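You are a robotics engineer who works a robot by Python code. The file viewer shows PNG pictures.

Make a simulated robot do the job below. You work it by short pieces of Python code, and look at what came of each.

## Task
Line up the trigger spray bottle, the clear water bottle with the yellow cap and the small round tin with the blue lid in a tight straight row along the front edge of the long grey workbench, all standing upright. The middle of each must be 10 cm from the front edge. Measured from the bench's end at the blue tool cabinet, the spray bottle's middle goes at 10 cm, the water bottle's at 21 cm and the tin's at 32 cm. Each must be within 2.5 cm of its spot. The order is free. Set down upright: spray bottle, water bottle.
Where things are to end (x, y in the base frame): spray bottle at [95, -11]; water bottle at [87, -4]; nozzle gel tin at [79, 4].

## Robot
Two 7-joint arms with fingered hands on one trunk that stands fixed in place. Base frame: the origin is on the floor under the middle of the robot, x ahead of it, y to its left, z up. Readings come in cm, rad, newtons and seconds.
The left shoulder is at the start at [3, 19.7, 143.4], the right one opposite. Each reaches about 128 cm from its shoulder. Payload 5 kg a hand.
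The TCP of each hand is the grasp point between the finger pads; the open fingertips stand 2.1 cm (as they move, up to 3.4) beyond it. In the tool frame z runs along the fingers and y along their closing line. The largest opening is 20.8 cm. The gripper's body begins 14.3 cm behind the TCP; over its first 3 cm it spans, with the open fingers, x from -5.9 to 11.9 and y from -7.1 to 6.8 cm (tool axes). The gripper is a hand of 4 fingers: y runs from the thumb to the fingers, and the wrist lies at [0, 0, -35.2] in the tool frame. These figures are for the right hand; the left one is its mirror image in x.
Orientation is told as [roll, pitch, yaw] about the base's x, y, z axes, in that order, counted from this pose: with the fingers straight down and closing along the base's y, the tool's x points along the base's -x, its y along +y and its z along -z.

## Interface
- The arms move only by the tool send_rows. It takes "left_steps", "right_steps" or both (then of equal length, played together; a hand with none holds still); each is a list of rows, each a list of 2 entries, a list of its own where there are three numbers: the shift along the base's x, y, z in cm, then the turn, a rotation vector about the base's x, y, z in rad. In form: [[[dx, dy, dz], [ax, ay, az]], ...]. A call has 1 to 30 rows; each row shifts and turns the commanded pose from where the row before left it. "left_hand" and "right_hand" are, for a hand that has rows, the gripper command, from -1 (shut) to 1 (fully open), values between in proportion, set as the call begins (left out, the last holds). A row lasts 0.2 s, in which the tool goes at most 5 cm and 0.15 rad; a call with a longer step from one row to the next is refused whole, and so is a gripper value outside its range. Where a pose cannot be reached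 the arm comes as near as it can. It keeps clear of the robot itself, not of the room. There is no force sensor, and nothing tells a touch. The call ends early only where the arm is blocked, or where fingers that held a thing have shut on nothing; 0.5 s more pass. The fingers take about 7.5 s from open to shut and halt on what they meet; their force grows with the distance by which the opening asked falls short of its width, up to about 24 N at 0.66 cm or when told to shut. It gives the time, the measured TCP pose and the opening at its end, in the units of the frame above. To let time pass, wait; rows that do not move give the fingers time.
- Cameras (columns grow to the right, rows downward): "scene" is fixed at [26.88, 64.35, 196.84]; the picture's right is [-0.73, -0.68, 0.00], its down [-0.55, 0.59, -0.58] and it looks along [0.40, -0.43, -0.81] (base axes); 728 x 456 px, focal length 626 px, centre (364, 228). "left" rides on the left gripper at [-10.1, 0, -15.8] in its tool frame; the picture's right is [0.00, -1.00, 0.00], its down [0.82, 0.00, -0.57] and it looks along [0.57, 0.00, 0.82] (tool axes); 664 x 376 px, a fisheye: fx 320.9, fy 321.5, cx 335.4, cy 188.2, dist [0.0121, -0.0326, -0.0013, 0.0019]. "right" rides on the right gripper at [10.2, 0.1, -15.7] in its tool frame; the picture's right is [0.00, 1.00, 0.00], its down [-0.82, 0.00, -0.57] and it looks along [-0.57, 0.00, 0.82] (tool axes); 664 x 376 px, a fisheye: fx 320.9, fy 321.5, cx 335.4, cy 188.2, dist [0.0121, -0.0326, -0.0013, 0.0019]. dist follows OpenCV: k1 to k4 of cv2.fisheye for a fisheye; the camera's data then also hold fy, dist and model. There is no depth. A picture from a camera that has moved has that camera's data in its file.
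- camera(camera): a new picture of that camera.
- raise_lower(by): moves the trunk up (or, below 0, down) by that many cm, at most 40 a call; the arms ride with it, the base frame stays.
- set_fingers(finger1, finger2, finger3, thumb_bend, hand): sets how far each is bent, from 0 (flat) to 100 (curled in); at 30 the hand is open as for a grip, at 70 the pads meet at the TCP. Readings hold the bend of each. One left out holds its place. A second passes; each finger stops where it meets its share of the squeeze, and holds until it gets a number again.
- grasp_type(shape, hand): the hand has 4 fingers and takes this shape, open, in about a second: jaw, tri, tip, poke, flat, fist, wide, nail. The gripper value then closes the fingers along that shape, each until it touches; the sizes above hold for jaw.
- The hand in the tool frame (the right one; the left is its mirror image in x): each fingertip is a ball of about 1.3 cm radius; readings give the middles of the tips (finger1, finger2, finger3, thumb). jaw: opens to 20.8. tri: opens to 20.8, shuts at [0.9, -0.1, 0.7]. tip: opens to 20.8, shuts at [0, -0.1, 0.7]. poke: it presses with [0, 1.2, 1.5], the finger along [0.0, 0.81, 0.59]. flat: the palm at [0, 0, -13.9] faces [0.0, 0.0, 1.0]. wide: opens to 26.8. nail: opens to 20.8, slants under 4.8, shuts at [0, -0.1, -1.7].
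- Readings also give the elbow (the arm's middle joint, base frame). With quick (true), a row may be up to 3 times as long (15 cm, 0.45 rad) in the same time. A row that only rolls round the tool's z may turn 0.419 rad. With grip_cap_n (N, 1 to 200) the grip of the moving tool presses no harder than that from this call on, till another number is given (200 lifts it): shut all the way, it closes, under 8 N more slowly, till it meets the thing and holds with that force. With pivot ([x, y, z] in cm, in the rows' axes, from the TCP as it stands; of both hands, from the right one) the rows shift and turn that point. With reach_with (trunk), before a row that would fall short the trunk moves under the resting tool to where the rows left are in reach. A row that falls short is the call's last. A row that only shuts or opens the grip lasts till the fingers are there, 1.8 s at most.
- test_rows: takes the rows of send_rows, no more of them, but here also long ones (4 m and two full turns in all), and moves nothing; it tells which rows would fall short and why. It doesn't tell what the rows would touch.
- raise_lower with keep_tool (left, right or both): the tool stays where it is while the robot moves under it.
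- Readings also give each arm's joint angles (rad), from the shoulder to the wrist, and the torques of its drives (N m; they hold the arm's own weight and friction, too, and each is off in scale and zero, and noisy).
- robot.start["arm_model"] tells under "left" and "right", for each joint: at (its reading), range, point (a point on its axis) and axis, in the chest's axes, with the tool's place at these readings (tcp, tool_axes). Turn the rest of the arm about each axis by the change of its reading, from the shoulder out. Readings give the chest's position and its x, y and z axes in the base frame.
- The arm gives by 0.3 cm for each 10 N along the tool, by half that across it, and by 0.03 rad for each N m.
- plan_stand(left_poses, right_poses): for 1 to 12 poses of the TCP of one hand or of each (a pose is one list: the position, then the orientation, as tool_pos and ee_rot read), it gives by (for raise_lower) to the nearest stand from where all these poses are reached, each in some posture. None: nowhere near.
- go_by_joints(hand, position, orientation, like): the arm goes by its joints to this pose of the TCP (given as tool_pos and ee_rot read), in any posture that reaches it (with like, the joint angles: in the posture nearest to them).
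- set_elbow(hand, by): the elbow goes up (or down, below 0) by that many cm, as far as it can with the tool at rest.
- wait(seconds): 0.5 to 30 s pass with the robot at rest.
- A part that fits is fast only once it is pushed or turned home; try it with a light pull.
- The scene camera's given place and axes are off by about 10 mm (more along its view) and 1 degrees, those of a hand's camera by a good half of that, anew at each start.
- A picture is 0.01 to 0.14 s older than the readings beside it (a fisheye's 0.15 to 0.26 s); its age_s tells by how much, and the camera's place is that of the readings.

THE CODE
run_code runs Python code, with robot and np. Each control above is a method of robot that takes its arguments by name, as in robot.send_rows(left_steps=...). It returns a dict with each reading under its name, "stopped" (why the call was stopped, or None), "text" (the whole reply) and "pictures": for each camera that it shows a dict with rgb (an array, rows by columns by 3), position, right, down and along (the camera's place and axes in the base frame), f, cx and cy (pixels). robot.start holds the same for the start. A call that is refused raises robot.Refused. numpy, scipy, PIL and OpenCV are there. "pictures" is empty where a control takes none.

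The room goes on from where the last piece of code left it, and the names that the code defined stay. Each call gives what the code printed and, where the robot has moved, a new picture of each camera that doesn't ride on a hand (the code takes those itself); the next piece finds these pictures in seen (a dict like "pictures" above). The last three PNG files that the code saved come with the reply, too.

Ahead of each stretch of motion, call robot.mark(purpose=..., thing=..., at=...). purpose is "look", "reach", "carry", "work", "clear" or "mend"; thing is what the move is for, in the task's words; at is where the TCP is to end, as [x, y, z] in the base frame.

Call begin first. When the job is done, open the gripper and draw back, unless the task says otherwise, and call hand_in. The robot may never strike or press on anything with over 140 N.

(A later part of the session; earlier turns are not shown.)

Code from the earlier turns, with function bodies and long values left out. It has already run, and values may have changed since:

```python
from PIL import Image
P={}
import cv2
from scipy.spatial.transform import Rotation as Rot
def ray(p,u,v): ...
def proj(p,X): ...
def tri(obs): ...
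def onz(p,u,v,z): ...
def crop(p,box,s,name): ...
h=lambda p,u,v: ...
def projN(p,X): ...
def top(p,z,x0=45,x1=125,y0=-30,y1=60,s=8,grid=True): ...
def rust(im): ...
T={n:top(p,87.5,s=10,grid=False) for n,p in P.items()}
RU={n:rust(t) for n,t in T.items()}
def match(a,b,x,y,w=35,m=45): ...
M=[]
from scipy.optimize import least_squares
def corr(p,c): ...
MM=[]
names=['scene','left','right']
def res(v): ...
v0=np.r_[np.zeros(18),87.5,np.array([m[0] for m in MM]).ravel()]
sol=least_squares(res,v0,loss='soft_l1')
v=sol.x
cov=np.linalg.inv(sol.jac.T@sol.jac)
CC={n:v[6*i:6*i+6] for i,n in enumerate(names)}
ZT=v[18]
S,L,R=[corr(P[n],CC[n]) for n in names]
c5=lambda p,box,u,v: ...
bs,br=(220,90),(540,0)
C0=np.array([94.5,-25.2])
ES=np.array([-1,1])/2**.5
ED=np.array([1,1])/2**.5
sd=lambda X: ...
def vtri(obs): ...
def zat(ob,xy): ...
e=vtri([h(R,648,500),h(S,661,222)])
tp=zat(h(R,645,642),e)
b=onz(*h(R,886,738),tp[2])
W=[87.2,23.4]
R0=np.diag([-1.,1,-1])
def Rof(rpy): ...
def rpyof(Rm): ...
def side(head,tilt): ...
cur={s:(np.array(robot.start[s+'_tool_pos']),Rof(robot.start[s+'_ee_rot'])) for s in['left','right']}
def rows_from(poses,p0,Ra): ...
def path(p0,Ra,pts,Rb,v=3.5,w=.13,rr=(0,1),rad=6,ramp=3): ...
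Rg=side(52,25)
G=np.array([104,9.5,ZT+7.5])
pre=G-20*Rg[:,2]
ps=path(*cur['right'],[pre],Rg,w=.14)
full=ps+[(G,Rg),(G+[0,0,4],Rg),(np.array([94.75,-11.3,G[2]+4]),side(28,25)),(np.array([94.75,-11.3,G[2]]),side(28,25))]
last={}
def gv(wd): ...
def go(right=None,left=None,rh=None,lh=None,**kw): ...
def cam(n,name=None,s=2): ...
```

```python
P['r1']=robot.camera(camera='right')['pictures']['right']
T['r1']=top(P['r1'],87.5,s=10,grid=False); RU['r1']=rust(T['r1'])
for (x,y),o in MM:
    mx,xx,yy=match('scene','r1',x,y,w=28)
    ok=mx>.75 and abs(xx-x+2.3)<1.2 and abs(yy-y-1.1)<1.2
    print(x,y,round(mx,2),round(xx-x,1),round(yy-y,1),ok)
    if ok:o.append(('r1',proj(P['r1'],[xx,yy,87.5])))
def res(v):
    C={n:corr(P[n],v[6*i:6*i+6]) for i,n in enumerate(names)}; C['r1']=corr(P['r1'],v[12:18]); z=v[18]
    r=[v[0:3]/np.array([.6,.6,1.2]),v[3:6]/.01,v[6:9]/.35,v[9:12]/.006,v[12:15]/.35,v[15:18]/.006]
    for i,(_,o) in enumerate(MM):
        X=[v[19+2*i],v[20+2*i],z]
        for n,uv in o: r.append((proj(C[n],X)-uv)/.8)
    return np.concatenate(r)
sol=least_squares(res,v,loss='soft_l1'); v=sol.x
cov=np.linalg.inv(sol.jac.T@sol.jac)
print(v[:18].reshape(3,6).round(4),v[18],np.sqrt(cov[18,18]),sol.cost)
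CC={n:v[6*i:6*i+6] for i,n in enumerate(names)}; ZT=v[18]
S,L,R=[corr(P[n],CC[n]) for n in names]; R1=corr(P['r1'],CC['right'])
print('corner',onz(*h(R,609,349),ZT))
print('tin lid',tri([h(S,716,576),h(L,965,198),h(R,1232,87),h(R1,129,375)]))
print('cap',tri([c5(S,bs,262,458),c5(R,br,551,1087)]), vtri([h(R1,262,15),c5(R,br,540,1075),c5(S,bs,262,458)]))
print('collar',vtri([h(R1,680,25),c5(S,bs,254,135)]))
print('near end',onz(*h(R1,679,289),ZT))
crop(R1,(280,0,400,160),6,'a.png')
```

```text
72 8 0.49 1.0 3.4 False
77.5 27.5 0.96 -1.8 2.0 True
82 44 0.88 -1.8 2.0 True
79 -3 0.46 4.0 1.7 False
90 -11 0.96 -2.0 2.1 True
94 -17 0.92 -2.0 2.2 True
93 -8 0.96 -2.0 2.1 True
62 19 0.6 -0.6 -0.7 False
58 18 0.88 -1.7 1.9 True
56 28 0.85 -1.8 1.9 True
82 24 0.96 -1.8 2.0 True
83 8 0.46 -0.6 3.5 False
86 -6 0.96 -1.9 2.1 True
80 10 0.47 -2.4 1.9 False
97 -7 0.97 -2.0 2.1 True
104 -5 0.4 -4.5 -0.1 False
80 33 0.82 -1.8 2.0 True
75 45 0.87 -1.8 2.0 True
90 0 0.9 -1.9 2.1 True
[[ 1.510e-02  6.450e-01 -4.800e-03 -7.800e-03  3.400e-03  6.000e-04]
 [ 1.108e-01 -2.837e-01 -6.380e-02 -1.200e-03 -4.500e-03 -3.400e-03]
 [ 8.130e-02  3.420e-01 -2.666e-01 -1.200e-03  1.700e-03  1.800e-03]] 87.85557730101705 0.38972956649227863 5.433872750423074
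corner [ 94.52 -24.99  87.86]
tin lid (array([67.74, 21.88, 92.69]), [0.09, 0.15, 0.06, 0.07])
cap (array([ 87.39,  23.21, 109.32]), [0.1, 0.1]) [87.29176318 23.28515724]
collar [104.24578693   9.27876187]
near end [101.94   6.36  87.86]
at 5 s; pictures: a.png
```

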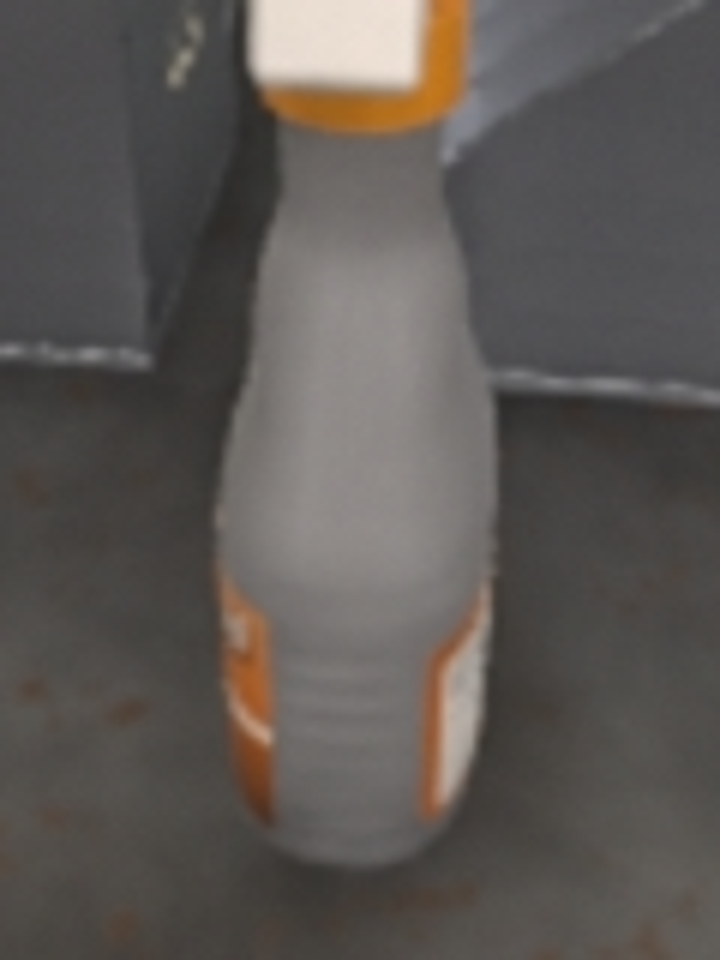

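```python
cs=lambda p,box,s,u,v:(p,box[0]+(u+.5)/s-.5,box[1]+(v+.5)/s-.5)
SP=np.array([104.25,9.3]); a=np.radians(50); ax=np.array([np.cos(a),np.sin(a),0]); nx=np.array([np.sin(a),-np.cos(a),0])
def onpl(ob,p0,n):
    o,d=ray(*ob); return o+d*((p0-o)@n)/(d@n)
B=np.r_[SP,ZT]
for nm,uv in dict(collarbot=(256,150),trigger=(155,160),neckL=(229,180),neckR=(293,175),shL=(190,270),shR=(370,265),botL=(207,395),botR=(385,385)).items():
    X=onpl(c5(S,bs,*uv),B,nx)-B; print(nm,round(X@ax,1),round(X[2],1))
print('label top',onpl(c5(S,bs,280,322),B-nx*2.3,nx)-B)
for uv in [(218,520),(497,500),(243,390),(493,390),(262,260),(462,260),(280,160),(442,160),(228,740),(485,740)]:
    X=onpl(cs(R1,(280,0),6,*uv),B,ax)-B; print(uv,round(X@nx,2),round(X[2],1))
```

```text
collarbot -0.0 15.4
trigger 4.2 15.3
neckL 1.3 13.8
neckR -1.4 13.8
shL 3.6 8.6
shR -4.1 7.9
botL 4.0 0.4
botR -4.0 -0.0
label top [-1.75683278  1.48445303  7.32408926]
(218, 520) -2.75 6.3
(497, 500) 2.68 7.0
(243, 390) -2.13 9.6
(493, 390) 2.46 9.7
(262, 260) -1.69 12.6
(462, 260) 1.77 12.7
(280, 160) -1.33 14.7
(442, 160) 1.36 14.7
(228, 740) -2.87 -0.2
(485, 740) 2.84 -0.0
at 5 s; pictures: none, as the robot has not moved
```

```python
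def sync():
    for s in ['left','right']:
        if s+'_tool_pos' in last: cur[s]=(np.array(last[s+'_tool_pos']),Rof(last[s+'_ee_rot']))
sync()
Rg=side(48.5,25); G=np.r_[104.25,9.35,ZT+6.55]-.45*Rg[:,2]
robot.mark(purpose='reach',thing='spray bottle',at=G.round(1).tolist())
go(right=path(*cur['right'],[G],Rg,v=3),rh=gv(9.5))
R2=cam('right','r1.png'); S2=cam('scene'); crop(S2,(220,90,400,250),5,'a.png')
```

```text
stopped None t 8.1
right aim [103.98   9.04  94.6 ] [-0.     1.134 -2.295]
   tool_pos [104.02, 8.84, 94.35]
   ee_rot [0.013, 1.138, -2.283]
   width 9.48
   bend [52.0, 52.0, 52.0, 52.0]
   fingertips [[3.74, 5.98, 0.74], [0.02, 6.02, 0.8], [-3.68, 6.01, 0.8], [0.01, -6.19, 0.4]]
   joint angles [0.368, 1.613, 0.63, 0.925, 0.747, 0.286, -0.635]
   elbow [48.48, -31.77, 133.15]
at 8 s; pictures: scene, r1.png, a.png
```

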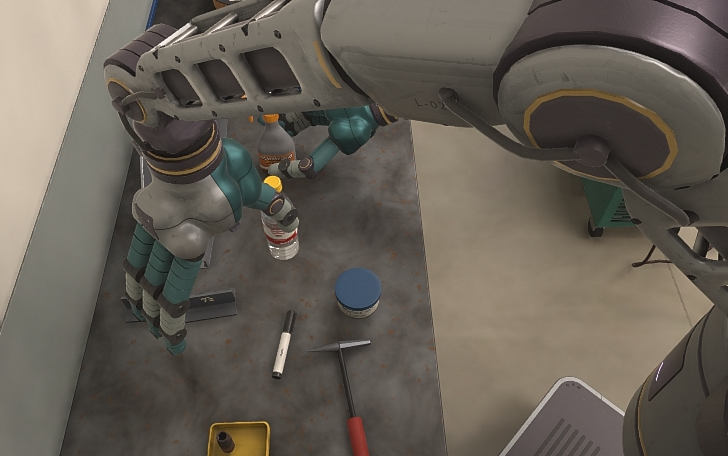

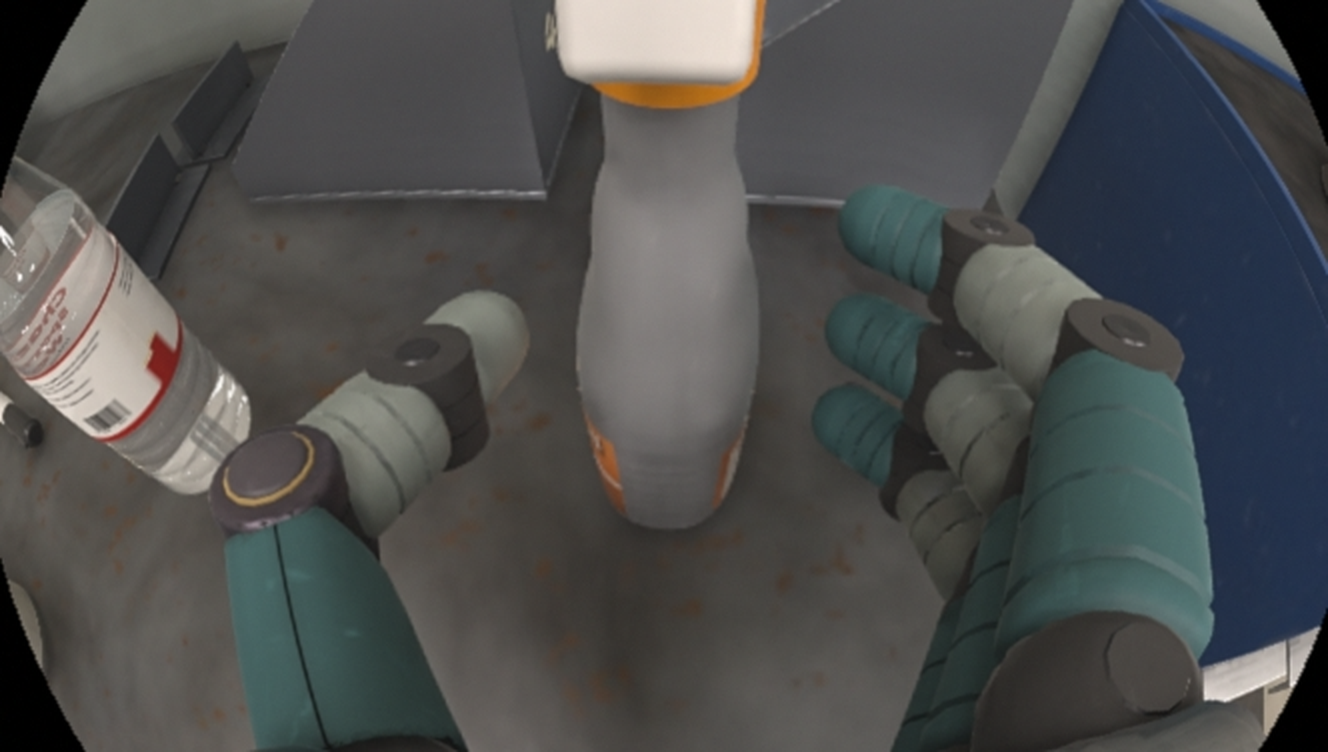

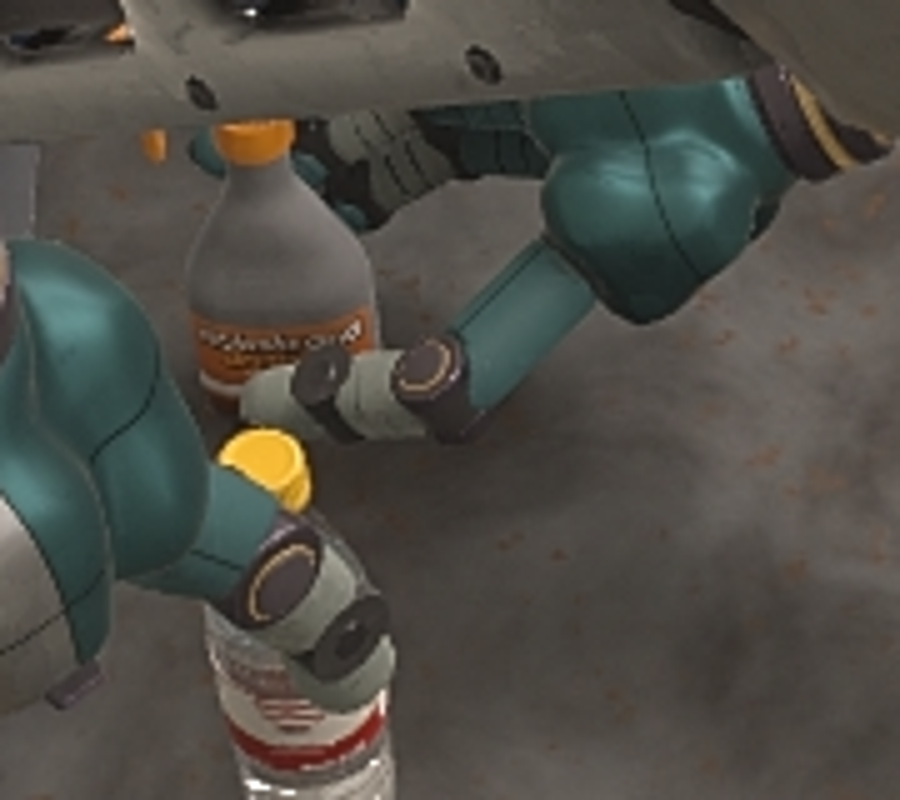

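```python
sync()
p,Rm=cur['right']; p2=p-.2*Rm[:,1]
go(right=[(p2,Rm)]*8,rh=-1,grip_cap_n=18)
R3=cam('right','r1.png'); S3=cam('scene'); crop(S3,(220,90,400,250),5,'a.png')
```

```text
stopped None t 10.3
right aim [103.87   8.97  94.35] [ 0.013  1.138 -2.283]
   tool_pos [103.93, 9.09, 94.5]
   ee_rot [0.016, 1.138, -2.282]
   width 4.6
   bend [63.0, 61.0, 61.0, 60.0]
   fingertips [[3.75, 3.16, 0.79], [0.06, 3.71, 0.95], [-3.73, 3.47, 0.94], [0.03, -4.09, 0.62]]
   joint angles [0.37, 1.613, 0.635, 0.932, 0.747, 0.279, -0.641]
   elbow [48.28, -31.77, 133.47]
at 10 s; pictures: scene, r1.png, a.png
```

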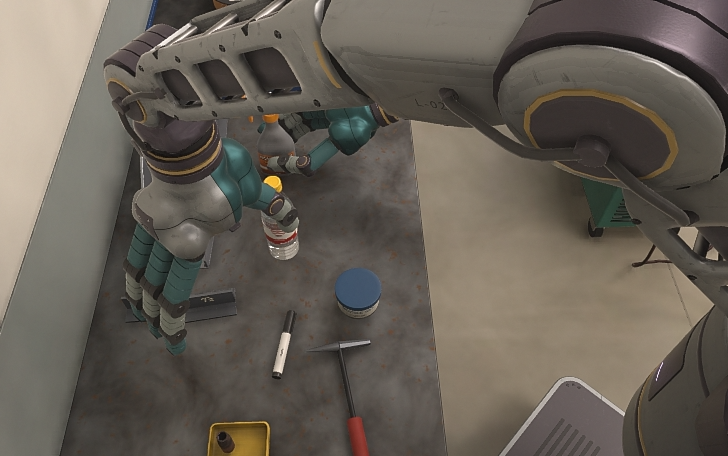

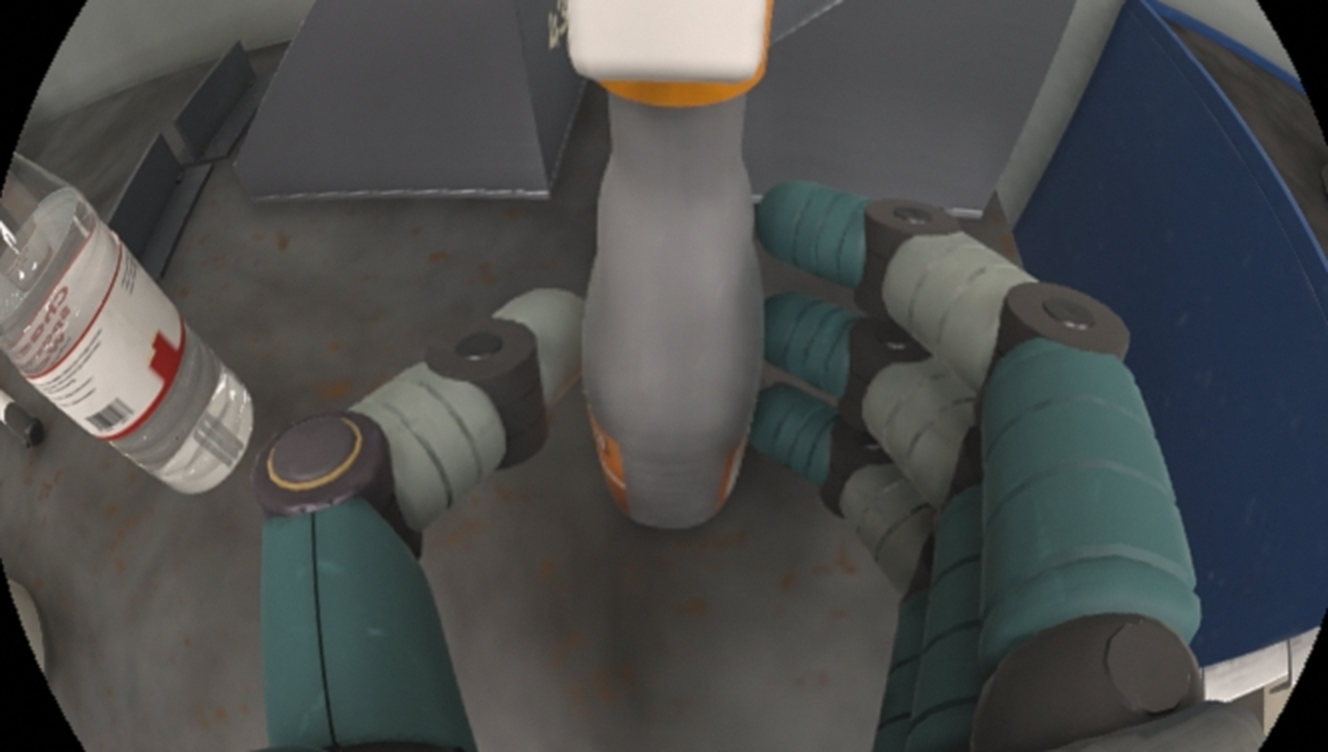

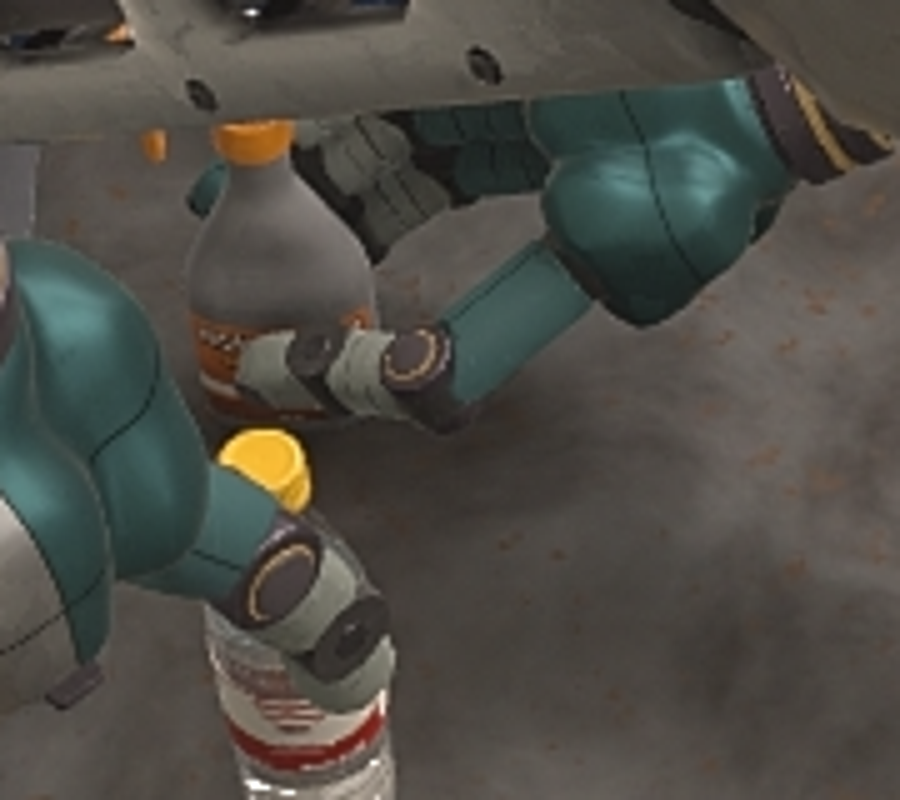

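```python
sync()
p,Rm=cur['right']; zg=p[2]; Rgrip=Rm.copy()
Rz=lambda d:Rot.from_euler('z',d,degrees=True).as_matrix()
off=Rz(-4)@(np.r_[SP,zg]-p); tgt=np.r_[94.85,-11.35,zg]-off; Rp=Rz(-4)@Rm
robot.mark(purpose='carry',thing='spray bottle',at=tgt.round(1).tolist())
go(right=path(p,Rm,[p+[0,0,4.5],tgt+[0,0,4.5],tgt+[0,0,1.2]],Rp,v=2.6,rad=4,rr=(.1,.9)))
R4=cam('right','r1.png')
```

```text
stopped None t 13.6
right aim [ 94.52 -11.54  95.7 ] [ 0.016  1.138 -2.352]
   tool_pos [94.43, -11.62, 95.81]
   ee_rot [0.007, 1.139, -2.361]
   width 3.4
   bend [67.0, 66.0, 66.0, 64.0]
   fingertips [[3.61, 2.17, 0.58], [0.03, 2.48, 0.62], [-3.78, 2.44, 0.68], [-0.05, -2.4, 0.21]]
   joint angles [0.806, 1.436, 0.759, 1.372, 0.74, 0.213, -0.843]
   elbow [38.28, -51.42, 135.2]
at 14 s; pictures: scene, r1.png
```

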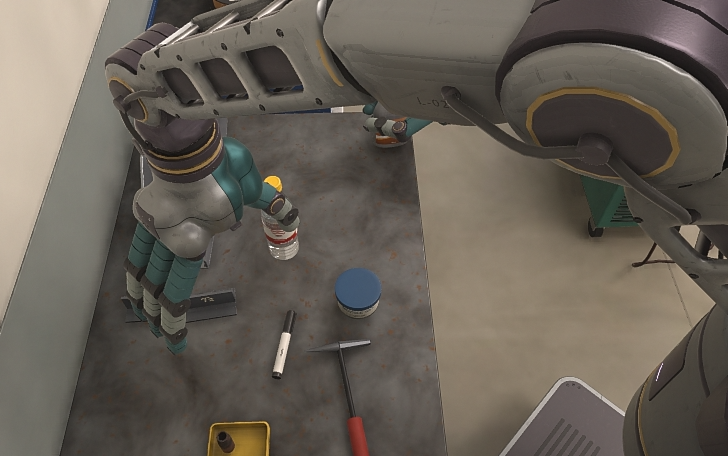

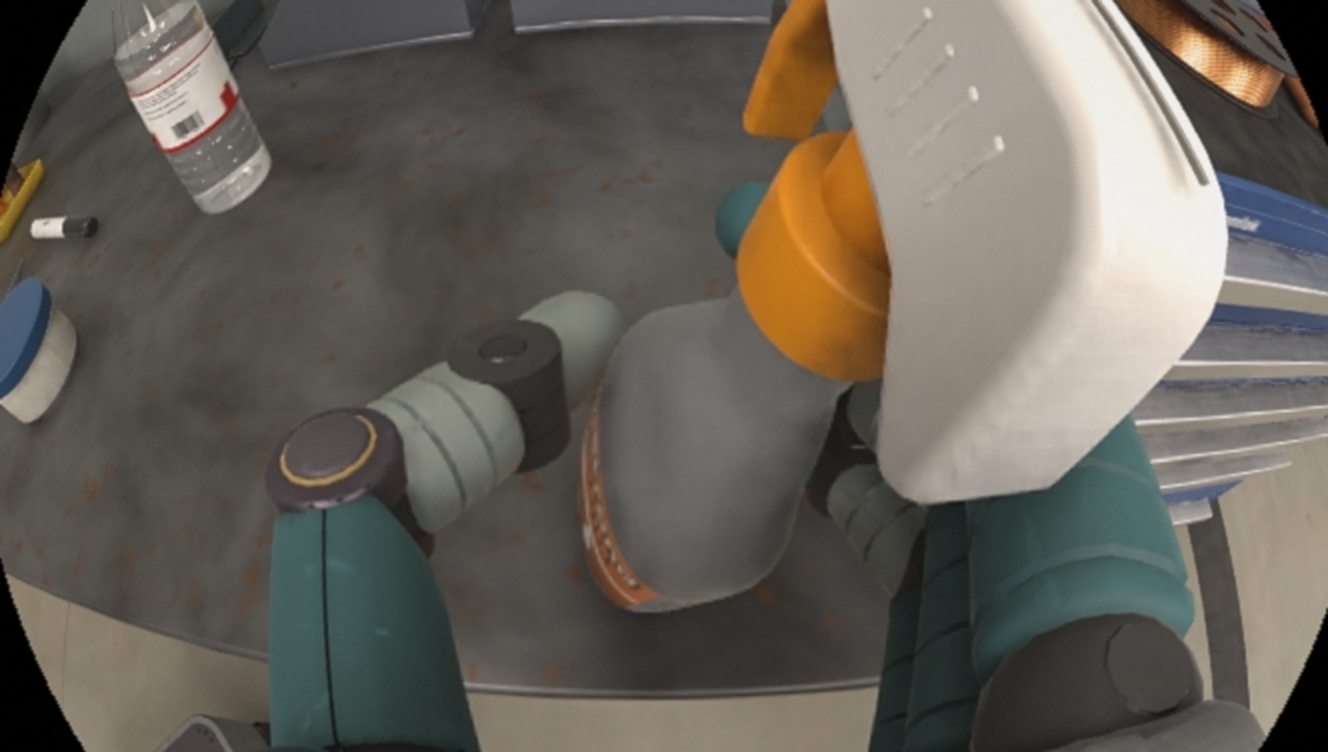

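```python
S4=cam('scene'); crop(S4,(330,90,450,170),9,'a.png')
R4b=cam('right'); crop(R4b,(260,0,560,330),4,'b.png'); crop(R2,(240,0,440,280),4,'c.png')
print(np.abs(R4b['rgb'].astype(int)-R4['rgb']).mean())
```

```text
4.548048577287875
at 14 s; pictures: a.png, b.png, c.png
```

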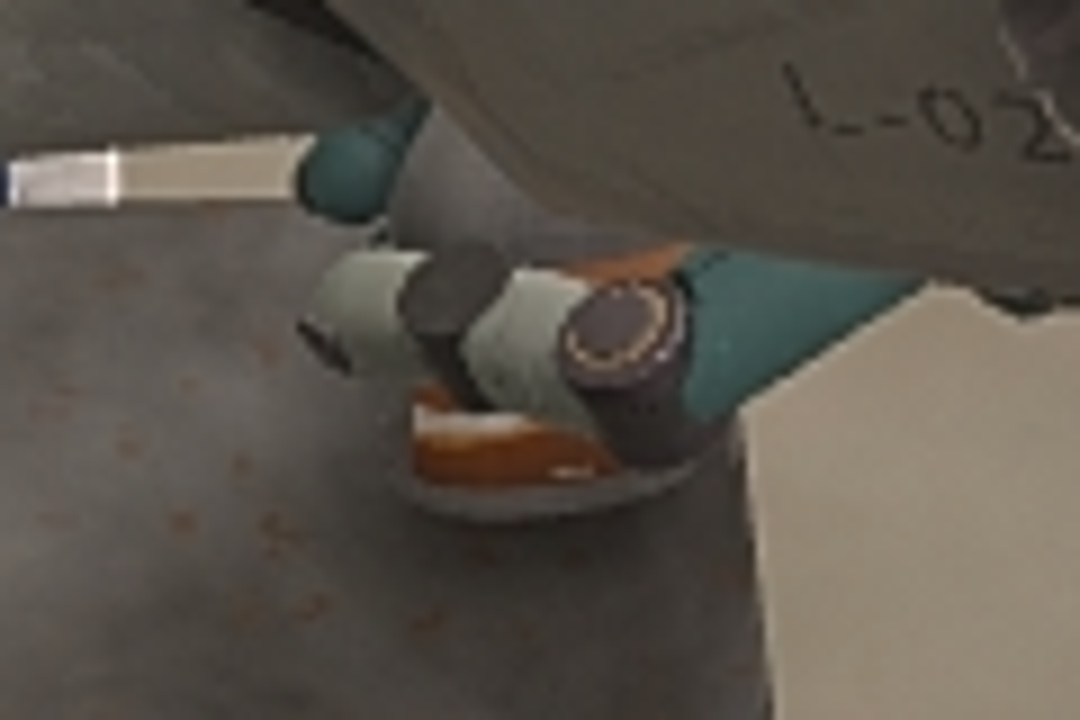

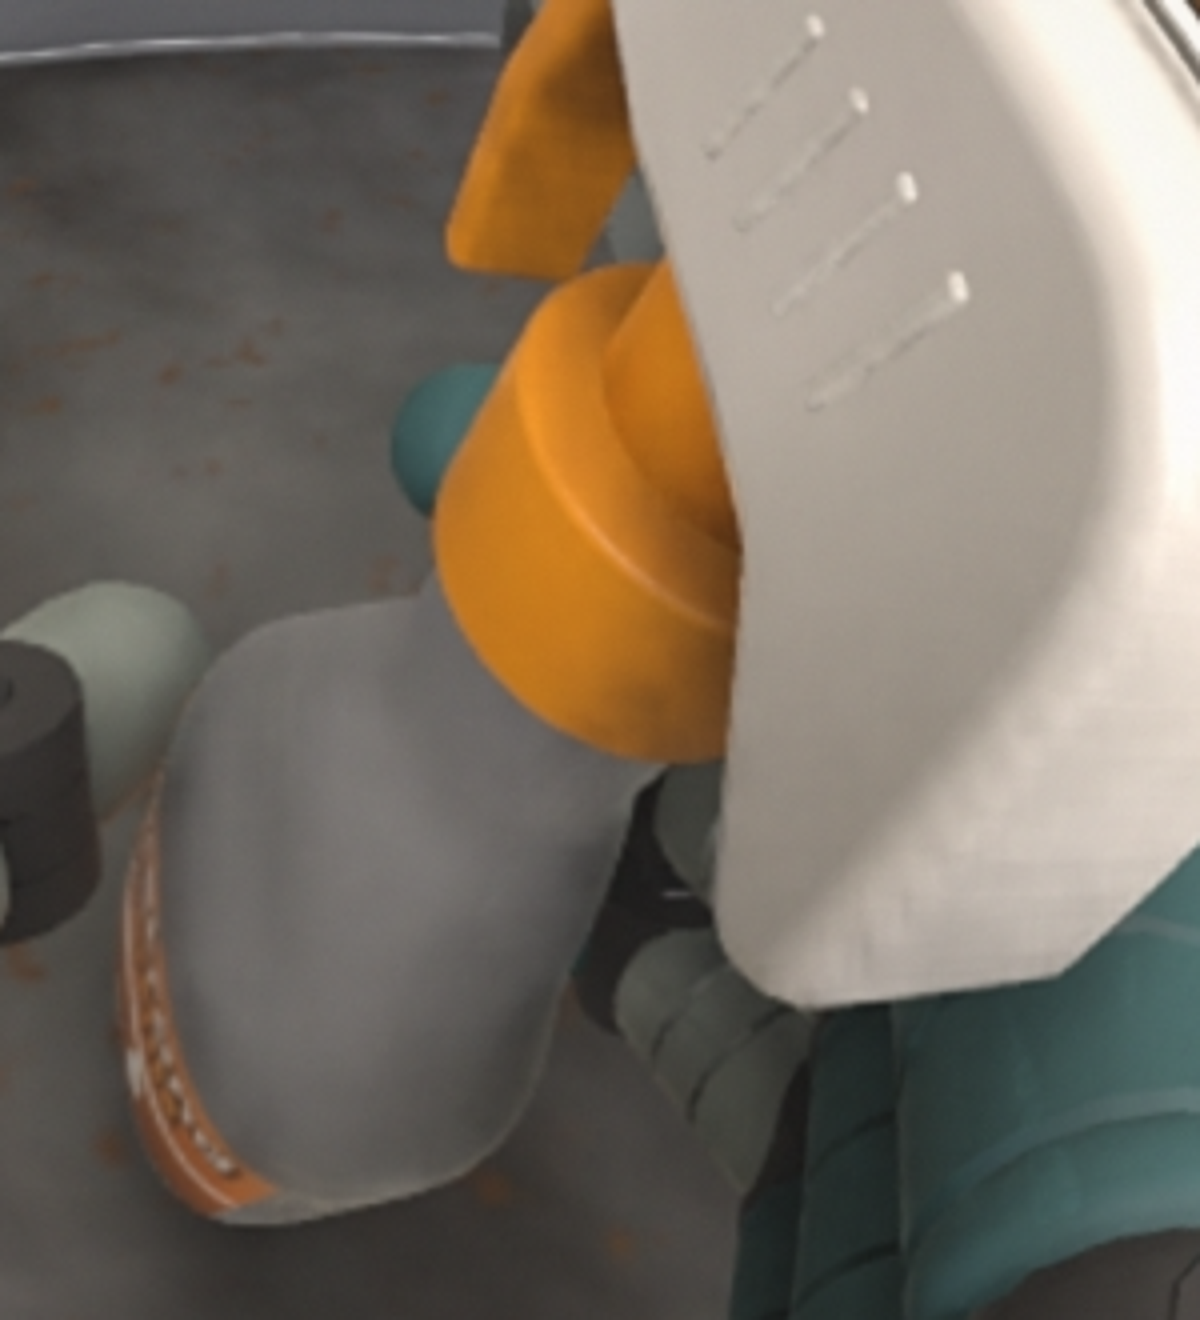

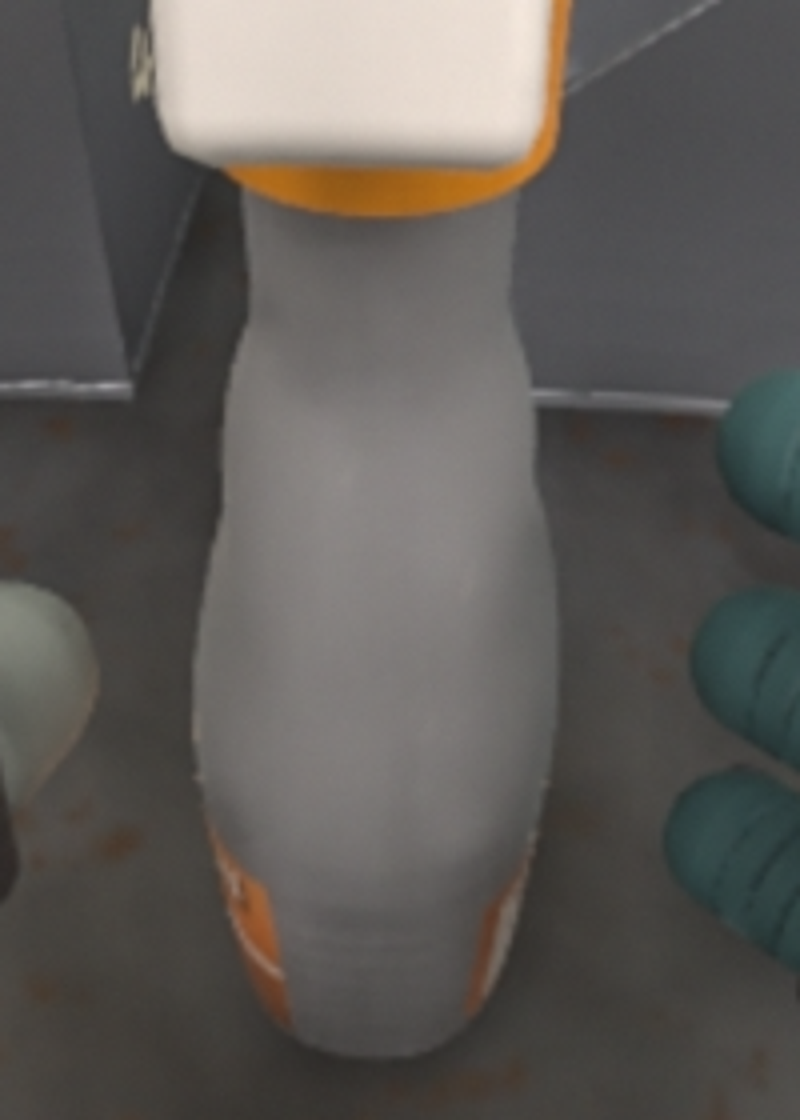

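```python
r1=lambda u,v:cs(R1,(280,0),6,u,v); r2=lambda u,v:cs(R2,(240,0),4,u,v); s0=lambda u,v:c5(S,bs,u,v)
r4=lambda u,v:cs(R4b,(260,0),4,u,v); s4=lambda u,v:cs(S4,(330,90),9,u,v)
th=np.linspace(0,2*np.pi,721)
def ring(A,Bq,z,e=2.): return np.stack([A*np.sign(np.cos(th))*np.abs(np.cos(th))**(2/e),Bq*np.sign(np.sin(th))*np.abs(np.sin(th))**(2/e),np.full_like(th,z)],1)
def dcurve(ob,X):
    uv=projN(ob[0],X); q=np.array(ob[1:]); a,b=uv[:-1],uv[1:]; t=np.clip(((q-a)*(b-a)).sum(1)/(((b-a)**2).sum(1)+1e-12),0,1)
    d=q-(a+t[:,None]*(b-a)); n=np.linalg.norm(d,axis=1); i=n.argmin(); e=(b-a)[i]
    return n[i]*np.sign(e[0]*d[i][1]-e[1]*d[i][0])
m0=dict(A=4.05,B=2.7,e=2.5,lx=3.6,ly=1.6,lt=7.2,lb=1.2,cr=1.62,cz=15.3,hx=-3,hz=17.5,tx=4.2,tz=15.3,dx=-1.3,dz=2.6,Ab=3.9,Bb=2.5)
sg=dict(A=.2,B=.15,e=.4,lx=.5,ly=.5,lt=1,lb=1,cr=.1,cz=.5,hx=1,hz=1,tx=.5,tz=1,dx=1,dz=1,Ab=.2,Bb=.2)
ks=list(m0)
def pose(q): 
    Rm=Rot.from_euler('xyz',q[3:6]).as_matrix(); return lambda X:np.array(X,float)@Rm.T+q[:3]
def res_old(m,T0):
    pt=lambda ob,X:list(proj(ob[0],X)-np.array(ob[1:])); r=[]
    for ob in[r2(268,890),r1(270,618),s0(367,308)]: r+=pt(ob,T0([-m['lx'],m['ly'],m['lt']]))
    for ob in[r2(291,1030),r1(273,828),s0(379,400)]: r+=pt(ob,T0([-m['lx'],m['ly'],m['lb']]))
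    for ob in[r2(485,905),r1(428,655)]: r+=pt(ob,T0([-m['lx'],-m['ly'],m['lt']-.9]))[:1]
    r+=pt(s0(155,160),T0([m['tx'],0,m['tz']]))+pt(s0(320,398),T0([m['dx'],2.63,m['dz']]))+pt(s0(290,417),T0([0,2.7,m['lb']+.25]))+pt(s0(194,316),T0([m['lx'],m['ly'],m['lt']]))
    c=T0(ring(m['cr'],m['cr'],m['cz']))
    r+=[dcurve(ob,c) for ob in[r2(228,172),r2(300,207),r2(385,217),r2(470,204),r2(540,170),r1(268,105),r1(365,132),r1(455,105),s0(254,165),s0(220,152),s0(288,150)]]
    l=T0([[m['hx'],-3,m['hz']],[m['hx'],3,m['hz']]]); r+=[dcurve(ob,l) for ob in[r2(250,165),r2(480,168),r1(280,88),r1(410,90)]]
    r+=pt(r2(353,167),T0([m['hx'],0,m['hz']]))[:1]+pt(r1(337,88),T0([m['hx'],0,m['hz']]))[:1]
    c=T0(ring(m['Ab'],m['Bb'],.15,m['e'])); r+=[dcurve(ob,c) for ob in[r2(320,1050),r2(380,1057),r2(445,1043),r1(300,857),r1(360,867),r1(425,848),s0(300,427),s0(360,419)]]
    return r
def res_new(m,T1):
    pt=lambda ob,X:list(proj(ob[0],X)-np.array(ob[1:])); r=[]
    r+=pt(r4(281,1192),T1([-m['lx'],m['ly'],m['lt']]))+pt(r4(215,1217),T1([-m['lx'],m['ly'],m['lb']]))
    r+=[x/2 for x in pt(r4(518,262),T1([m['tx'],0,m['tz']]))]+pt(r4(135,1070),T1([m['dx'],2.63,m['dz']]))
    c=T1(ring(m['cr'],m['cr'],m['cz'])); r+=[dcurve(r4(*uv),c) for uv in[(435,525),(445,590),(490,670),(560,732),(640,760),(720,762)]]
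    l=T1([[m['hx'],-3,m['hz']],[m['hx'],0,m['hz']],[m['hx'],3,m['hz']]]); r+=[dcurve(r4(*uv),l)/8 for uv in[(815,1007),(1050,974)]]
    r+=[2*x for x in pt(s4(413,476),T1([m['lx'],m['ly'],m['lb']]))+pt(s4(572,472),T1([0,2.7,m['lb']+.25]))]
    c=T1(ring(m['A'],m['B'],m['lt'],m['e'])); r+=[dcurve(ob,c) for ob in[s4(565,270),s4(690,243),r4(163,800),r4(160,930),r4(185,1070),r4(235,1155)]]
    c=T1(ring(m['A'],m['B'],m['lb'],m['e'])); r+=[dcurve(ob,c) for ob in[s4(500,487),s4(620,476),r4(113,990),r4(135,1120),r4(170,1190)]]
    c=T1(ring(m['Ab'],m['Bb'],.15,m['e'])); r+=[dcurve(s4(*uv),c) for uv in[(410,500),(500,521),(600,510),(690,478)]]
    return r
def resb(q):
    m=dict(zip(ks,q[9:])); T0=pose(np.r_[q[0],q[1],ZT,0,0,q[2]])
    return np.r_[res_old(m,T0),res_new(m,pose(q[3:9])),[(m[k]-m0[k])/sg[k] for k in ks]]
q0=np.r_[104.25,9.3,np.radians(47),92.5,-13.5,ZT+1,.17,-.15,np.radians(50),[m0[k] for k in ks]]
so=least_squares(resb,q0,loss='soft_l1'); q=so.x; mm=dict(zip(ks,q[9:]))
print(q[:2],np.degrees(q[2]),q[3:6],np.degrees(q[6:9]),so.cost,{k:round(x,2) for k,x in mm.items()})
print(np.round(res_new(mm,pose(q[3:9])),1)); print('sd',np.sqrt(np.diag(np.linalg.inv(so.jac.T@so.jac)))[:9].round(3))
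print('lowest',pose(q[3:9])(ring(mm['Ab'],mm['Bb'],0,mm['e']))[:,2].min()-ZT)
def overlay(p,T1,box,s,name):
    im=np.array(Image.fromarray(p['rgb']).crop(box).resize(((box[2]-box[0])*s,(box[3]-box[1])*s),Image.BICUBIC)); m=mm
    for c in[ring(m['cr'],m['cr'],m['cz']),ring(m['cr'],m['cr'],m['cz']+1.7),ring(m['A'],m['B'],m['lt'],m['e']),ring(m['A'],m['B'],m['lb'],m['e']),ring(m['Ab'],m['Bb'],.15,m['e'])]:
        uv=(projN(p,T1(c))-box[:2]+.5)*s-.5; cv2.polylines(im,[uv.astype(np.int32)],False,(0,255,0),1)
    Image.fromarray(im).save(name)
overlay(R4b,pose(q[3:9]),(260,0,560,330),3,'b.png'); overlay(S4,pose(q[3:9]),(330,90,450,170),7,'a.png')
```

```text
[104.18570632   9.06475659] 46.60060061637826 [ 91.71678611 -13.20388571  88.38786133] [11.63636431 -6.34727115 52.49868764] 43.788250157740244 {'A': np.float64(3.96), 'B': np.float64(2.65), 'e': np.float64(2.36), 'lx': np.float64(3.48), 'ly': np.float64(1.46), 'lt': np.float64(7.07), 'lb': np.float64(1.07), 'cr': np.float64(1.64), 'cz': np.float64(16.16), 'hx': np.float64(-4.01), 'hz': np.float64(18.46), 'tx': np.float64(4.15), 'tz': np.float64(15.47), 'dx': np.float64(-0.81), 'dz': np.float64(2.54), 'Ab': np.float64(3.76), 'Bb': np.float64(2.49)}
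[ 0.1  0.5 -0.7  3.  -3.7 -0.1  0.1  0.3  0.1  0.   0.3  0.7 -0.4  0.
  0.4  0.1 -5.1 -1.9 -8.6  2.  -2.   0.1 -0.2 -0.7  0.3 -0.3 -0.2  0.1
  1.3  0.3 -0.2 -0.3  0.6  0.5  4.6]
sd [0.079 0.084 0.012 0.109 0.11  0.154 0.006 0.009 0.023]
lowest -0.15254712502530765
at 14 s; pictures: b.png, a.png
```

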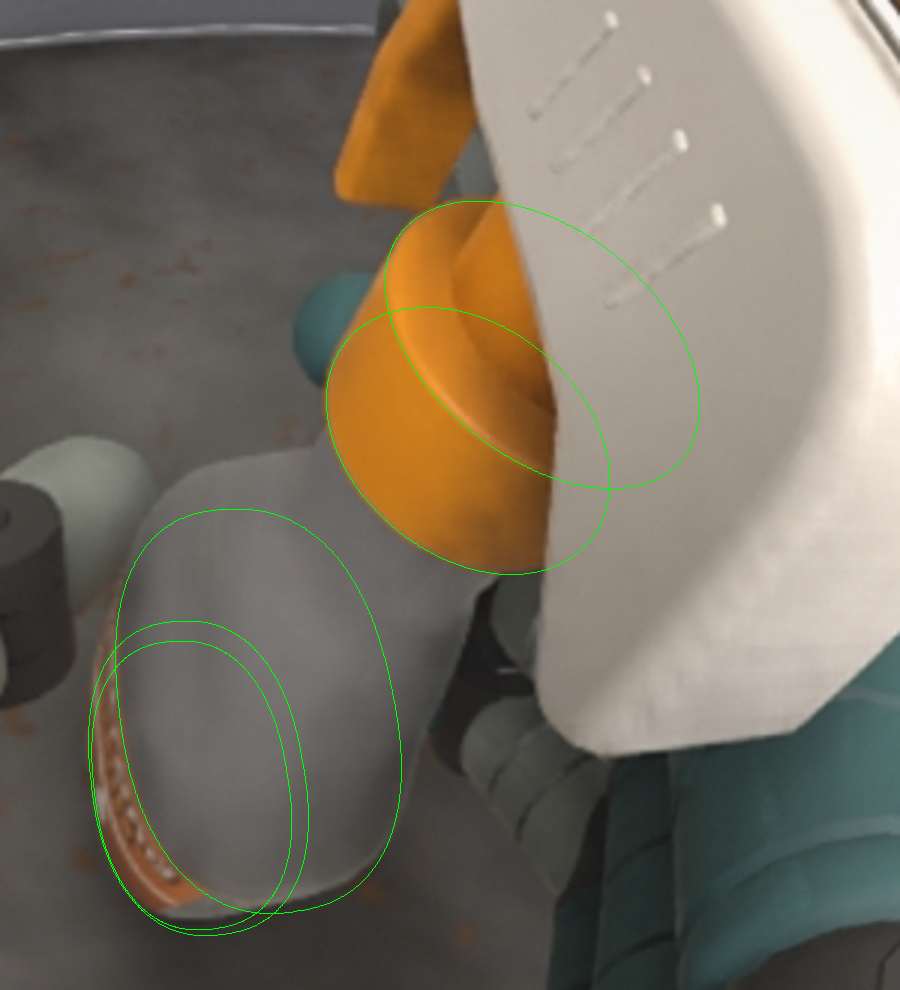

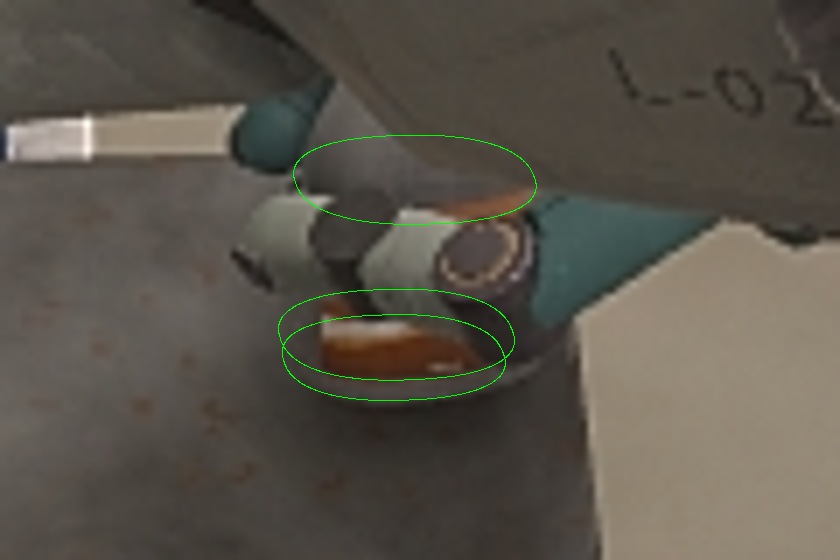

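```python
r=robot.camera(camera='scene'); print(r['text'],r['pictures']['scene']['age_s'])
S5=cam('scene'); R5=cam('right','r1.png'); print(R5['age_s'],R5['position'],R4b['position'],R4['position'])
print(np.abs(R5['rgb'].astype(int)-R4b['rgb']).mean())
p=np.array(last['right_tool_pos']);Rm=Rof(last['right_ee_rot'])
for t in last['right_fingertips']:
    X=p+Rm@t; print(X.round(1),(proj(S5,X)-[330,90]+.5)*9,(proj(R5,X)-[260,0]+.5)*4)
acc=np.mean([cam('scene')['rgb'].astype(float) for i in range(6)],0)
q5=dict(S5); q5['rgb']=np.clip((acc-25)*2.2,0,255).astype(np.uint8); crop(q5,(330,90,450,170),9,'a.png')
```

```text
taken 0.021
0.236 [ 87.04866712 -18.96803638 111.78685622] [ 87.04866712 -18.96803638 111.78685622] [ 87.04866712 -18.96803638 111.78685622]
7.960681823036828
[ 97.4 -11.7  98.9] [309.69844846  89.72360518] [447.6541279  450.51520753]
[ 96.6 -13.   95.6] [366.78488755 176.17232298] [455.71548807 668.80225776]
[ 95.5 -14.   92.1] [424.96782244 274.91770563] [438.79923482 859.03315705]
[92.9 -9.8 95.7] [389.12701842 312.32466891] [134.72481018 689.25607213]
at 14 s; pictures: r1.png, a.png
```

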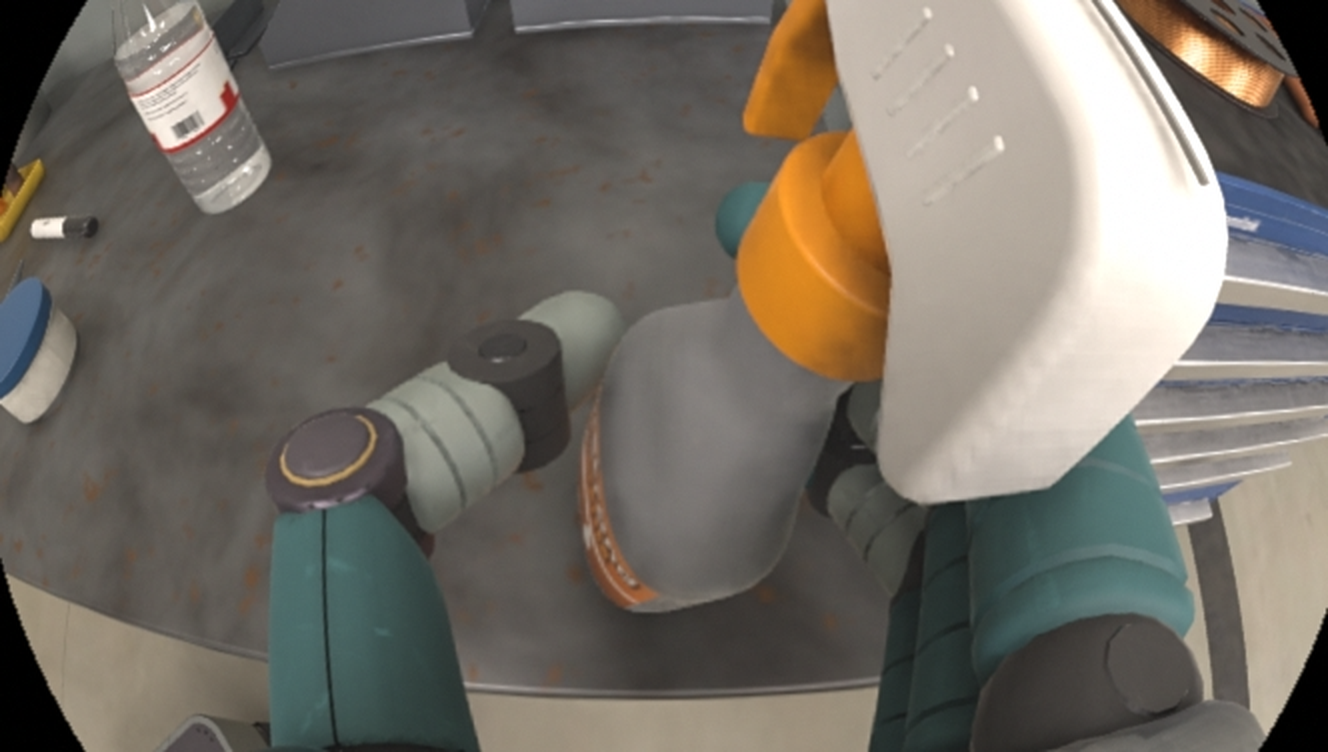

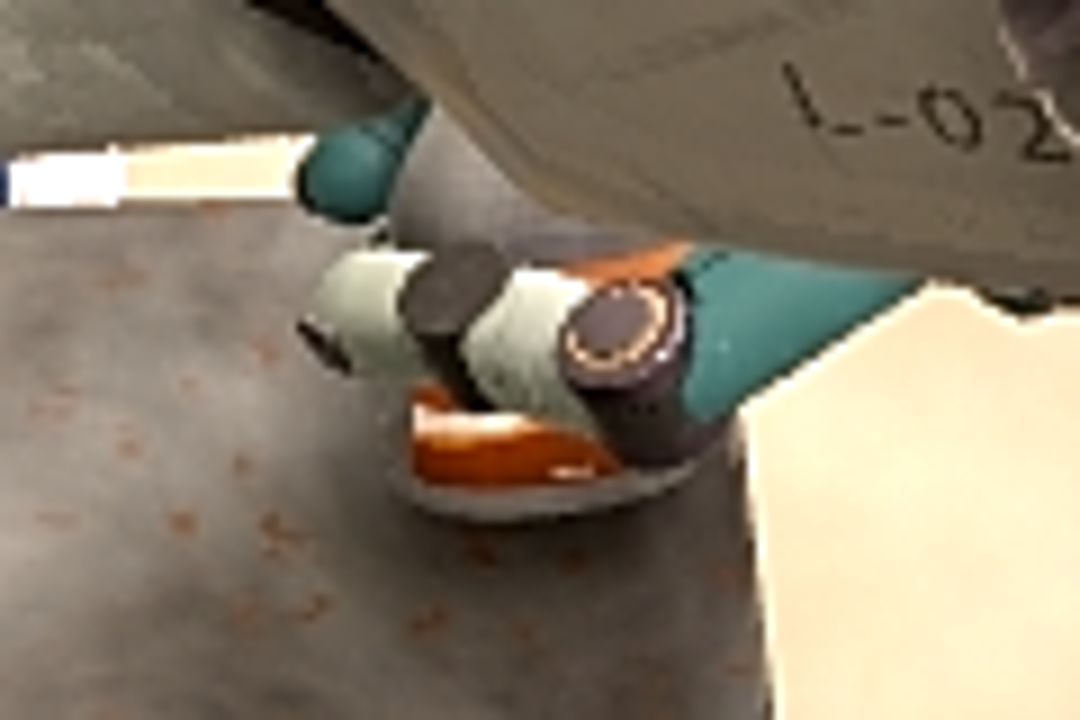

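```python
sync(); p,Rm=cur['right']
b0=np.array([91.6,-13.3,88.55]); up=Rot.from_euler('xyz',[12.3,-5,52.5],degrees=True).apply([0,0,1])
rv=np.cross(up,[0,0,1]); rv=rv/np.linalg.norm(rv)*np.arccos(up[2])
b1=np.array([94.9,-11.2,ZT-.05]); ps=[]
for u in [.07,.2,.38,.58,.77,.91,.98,1]:
    Q=Rot.from_rotvec(rv*min(1,u/.9)).as_matrix(); b=b0+(b1-b0)*min(1,u/.91); b[2]=np.interp(u,[0,.2,.77,.91,.98,1],[b0[2],b0[2]+.35,ZT+.7,ZT+.45,ZT+.15,b1[2]])
    ps.append((b+Q@(p-b0),Q@Rm))
print([ (ps[-1][0]+ps[-1][1]@t).round(1) for t in last['right_fingertips']])
robot.mark(purpose='carry',thing='spray bottle',at=ps[-1][0].round(1).tolist())
go(right=ps)
R6=cam('right','r1.png'); S6=cam('scene'); crop(S6,(310,90,430,170),9,'a.png')
```

```text
[array([99.5, -7.6, 98.2]), array([99. , -9.5, 95.2]), array([ 98.3, -11.2,  91.9]), array([95.4, -6.3, 94.2])]
stopped None t 16.4
right aim [96.88 -8.09 94.87] [ 0.46   1.037 -1.958]
   tool_pos [96.87, -8.03, 94.83]
   ee_rot [0.447, 1.032, -1.968]
   width 0.03
   bend [72.0, 70.0, 72.0, 71.0]
   fingertips [[3.7, 0.38, 0.62], [0.0, 1.37, 0.83], [-3.72, 0.48, 0.62], [-0.03, -1.04, 0.29]]
   joint angles [0.801, 1.539, 0.901, 1.393, 0.613, -0.042, -1.011]
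   elbow [38.53, -49.25, 131.16]
at 16 s; pictures: scene, r1.png, a.png
```

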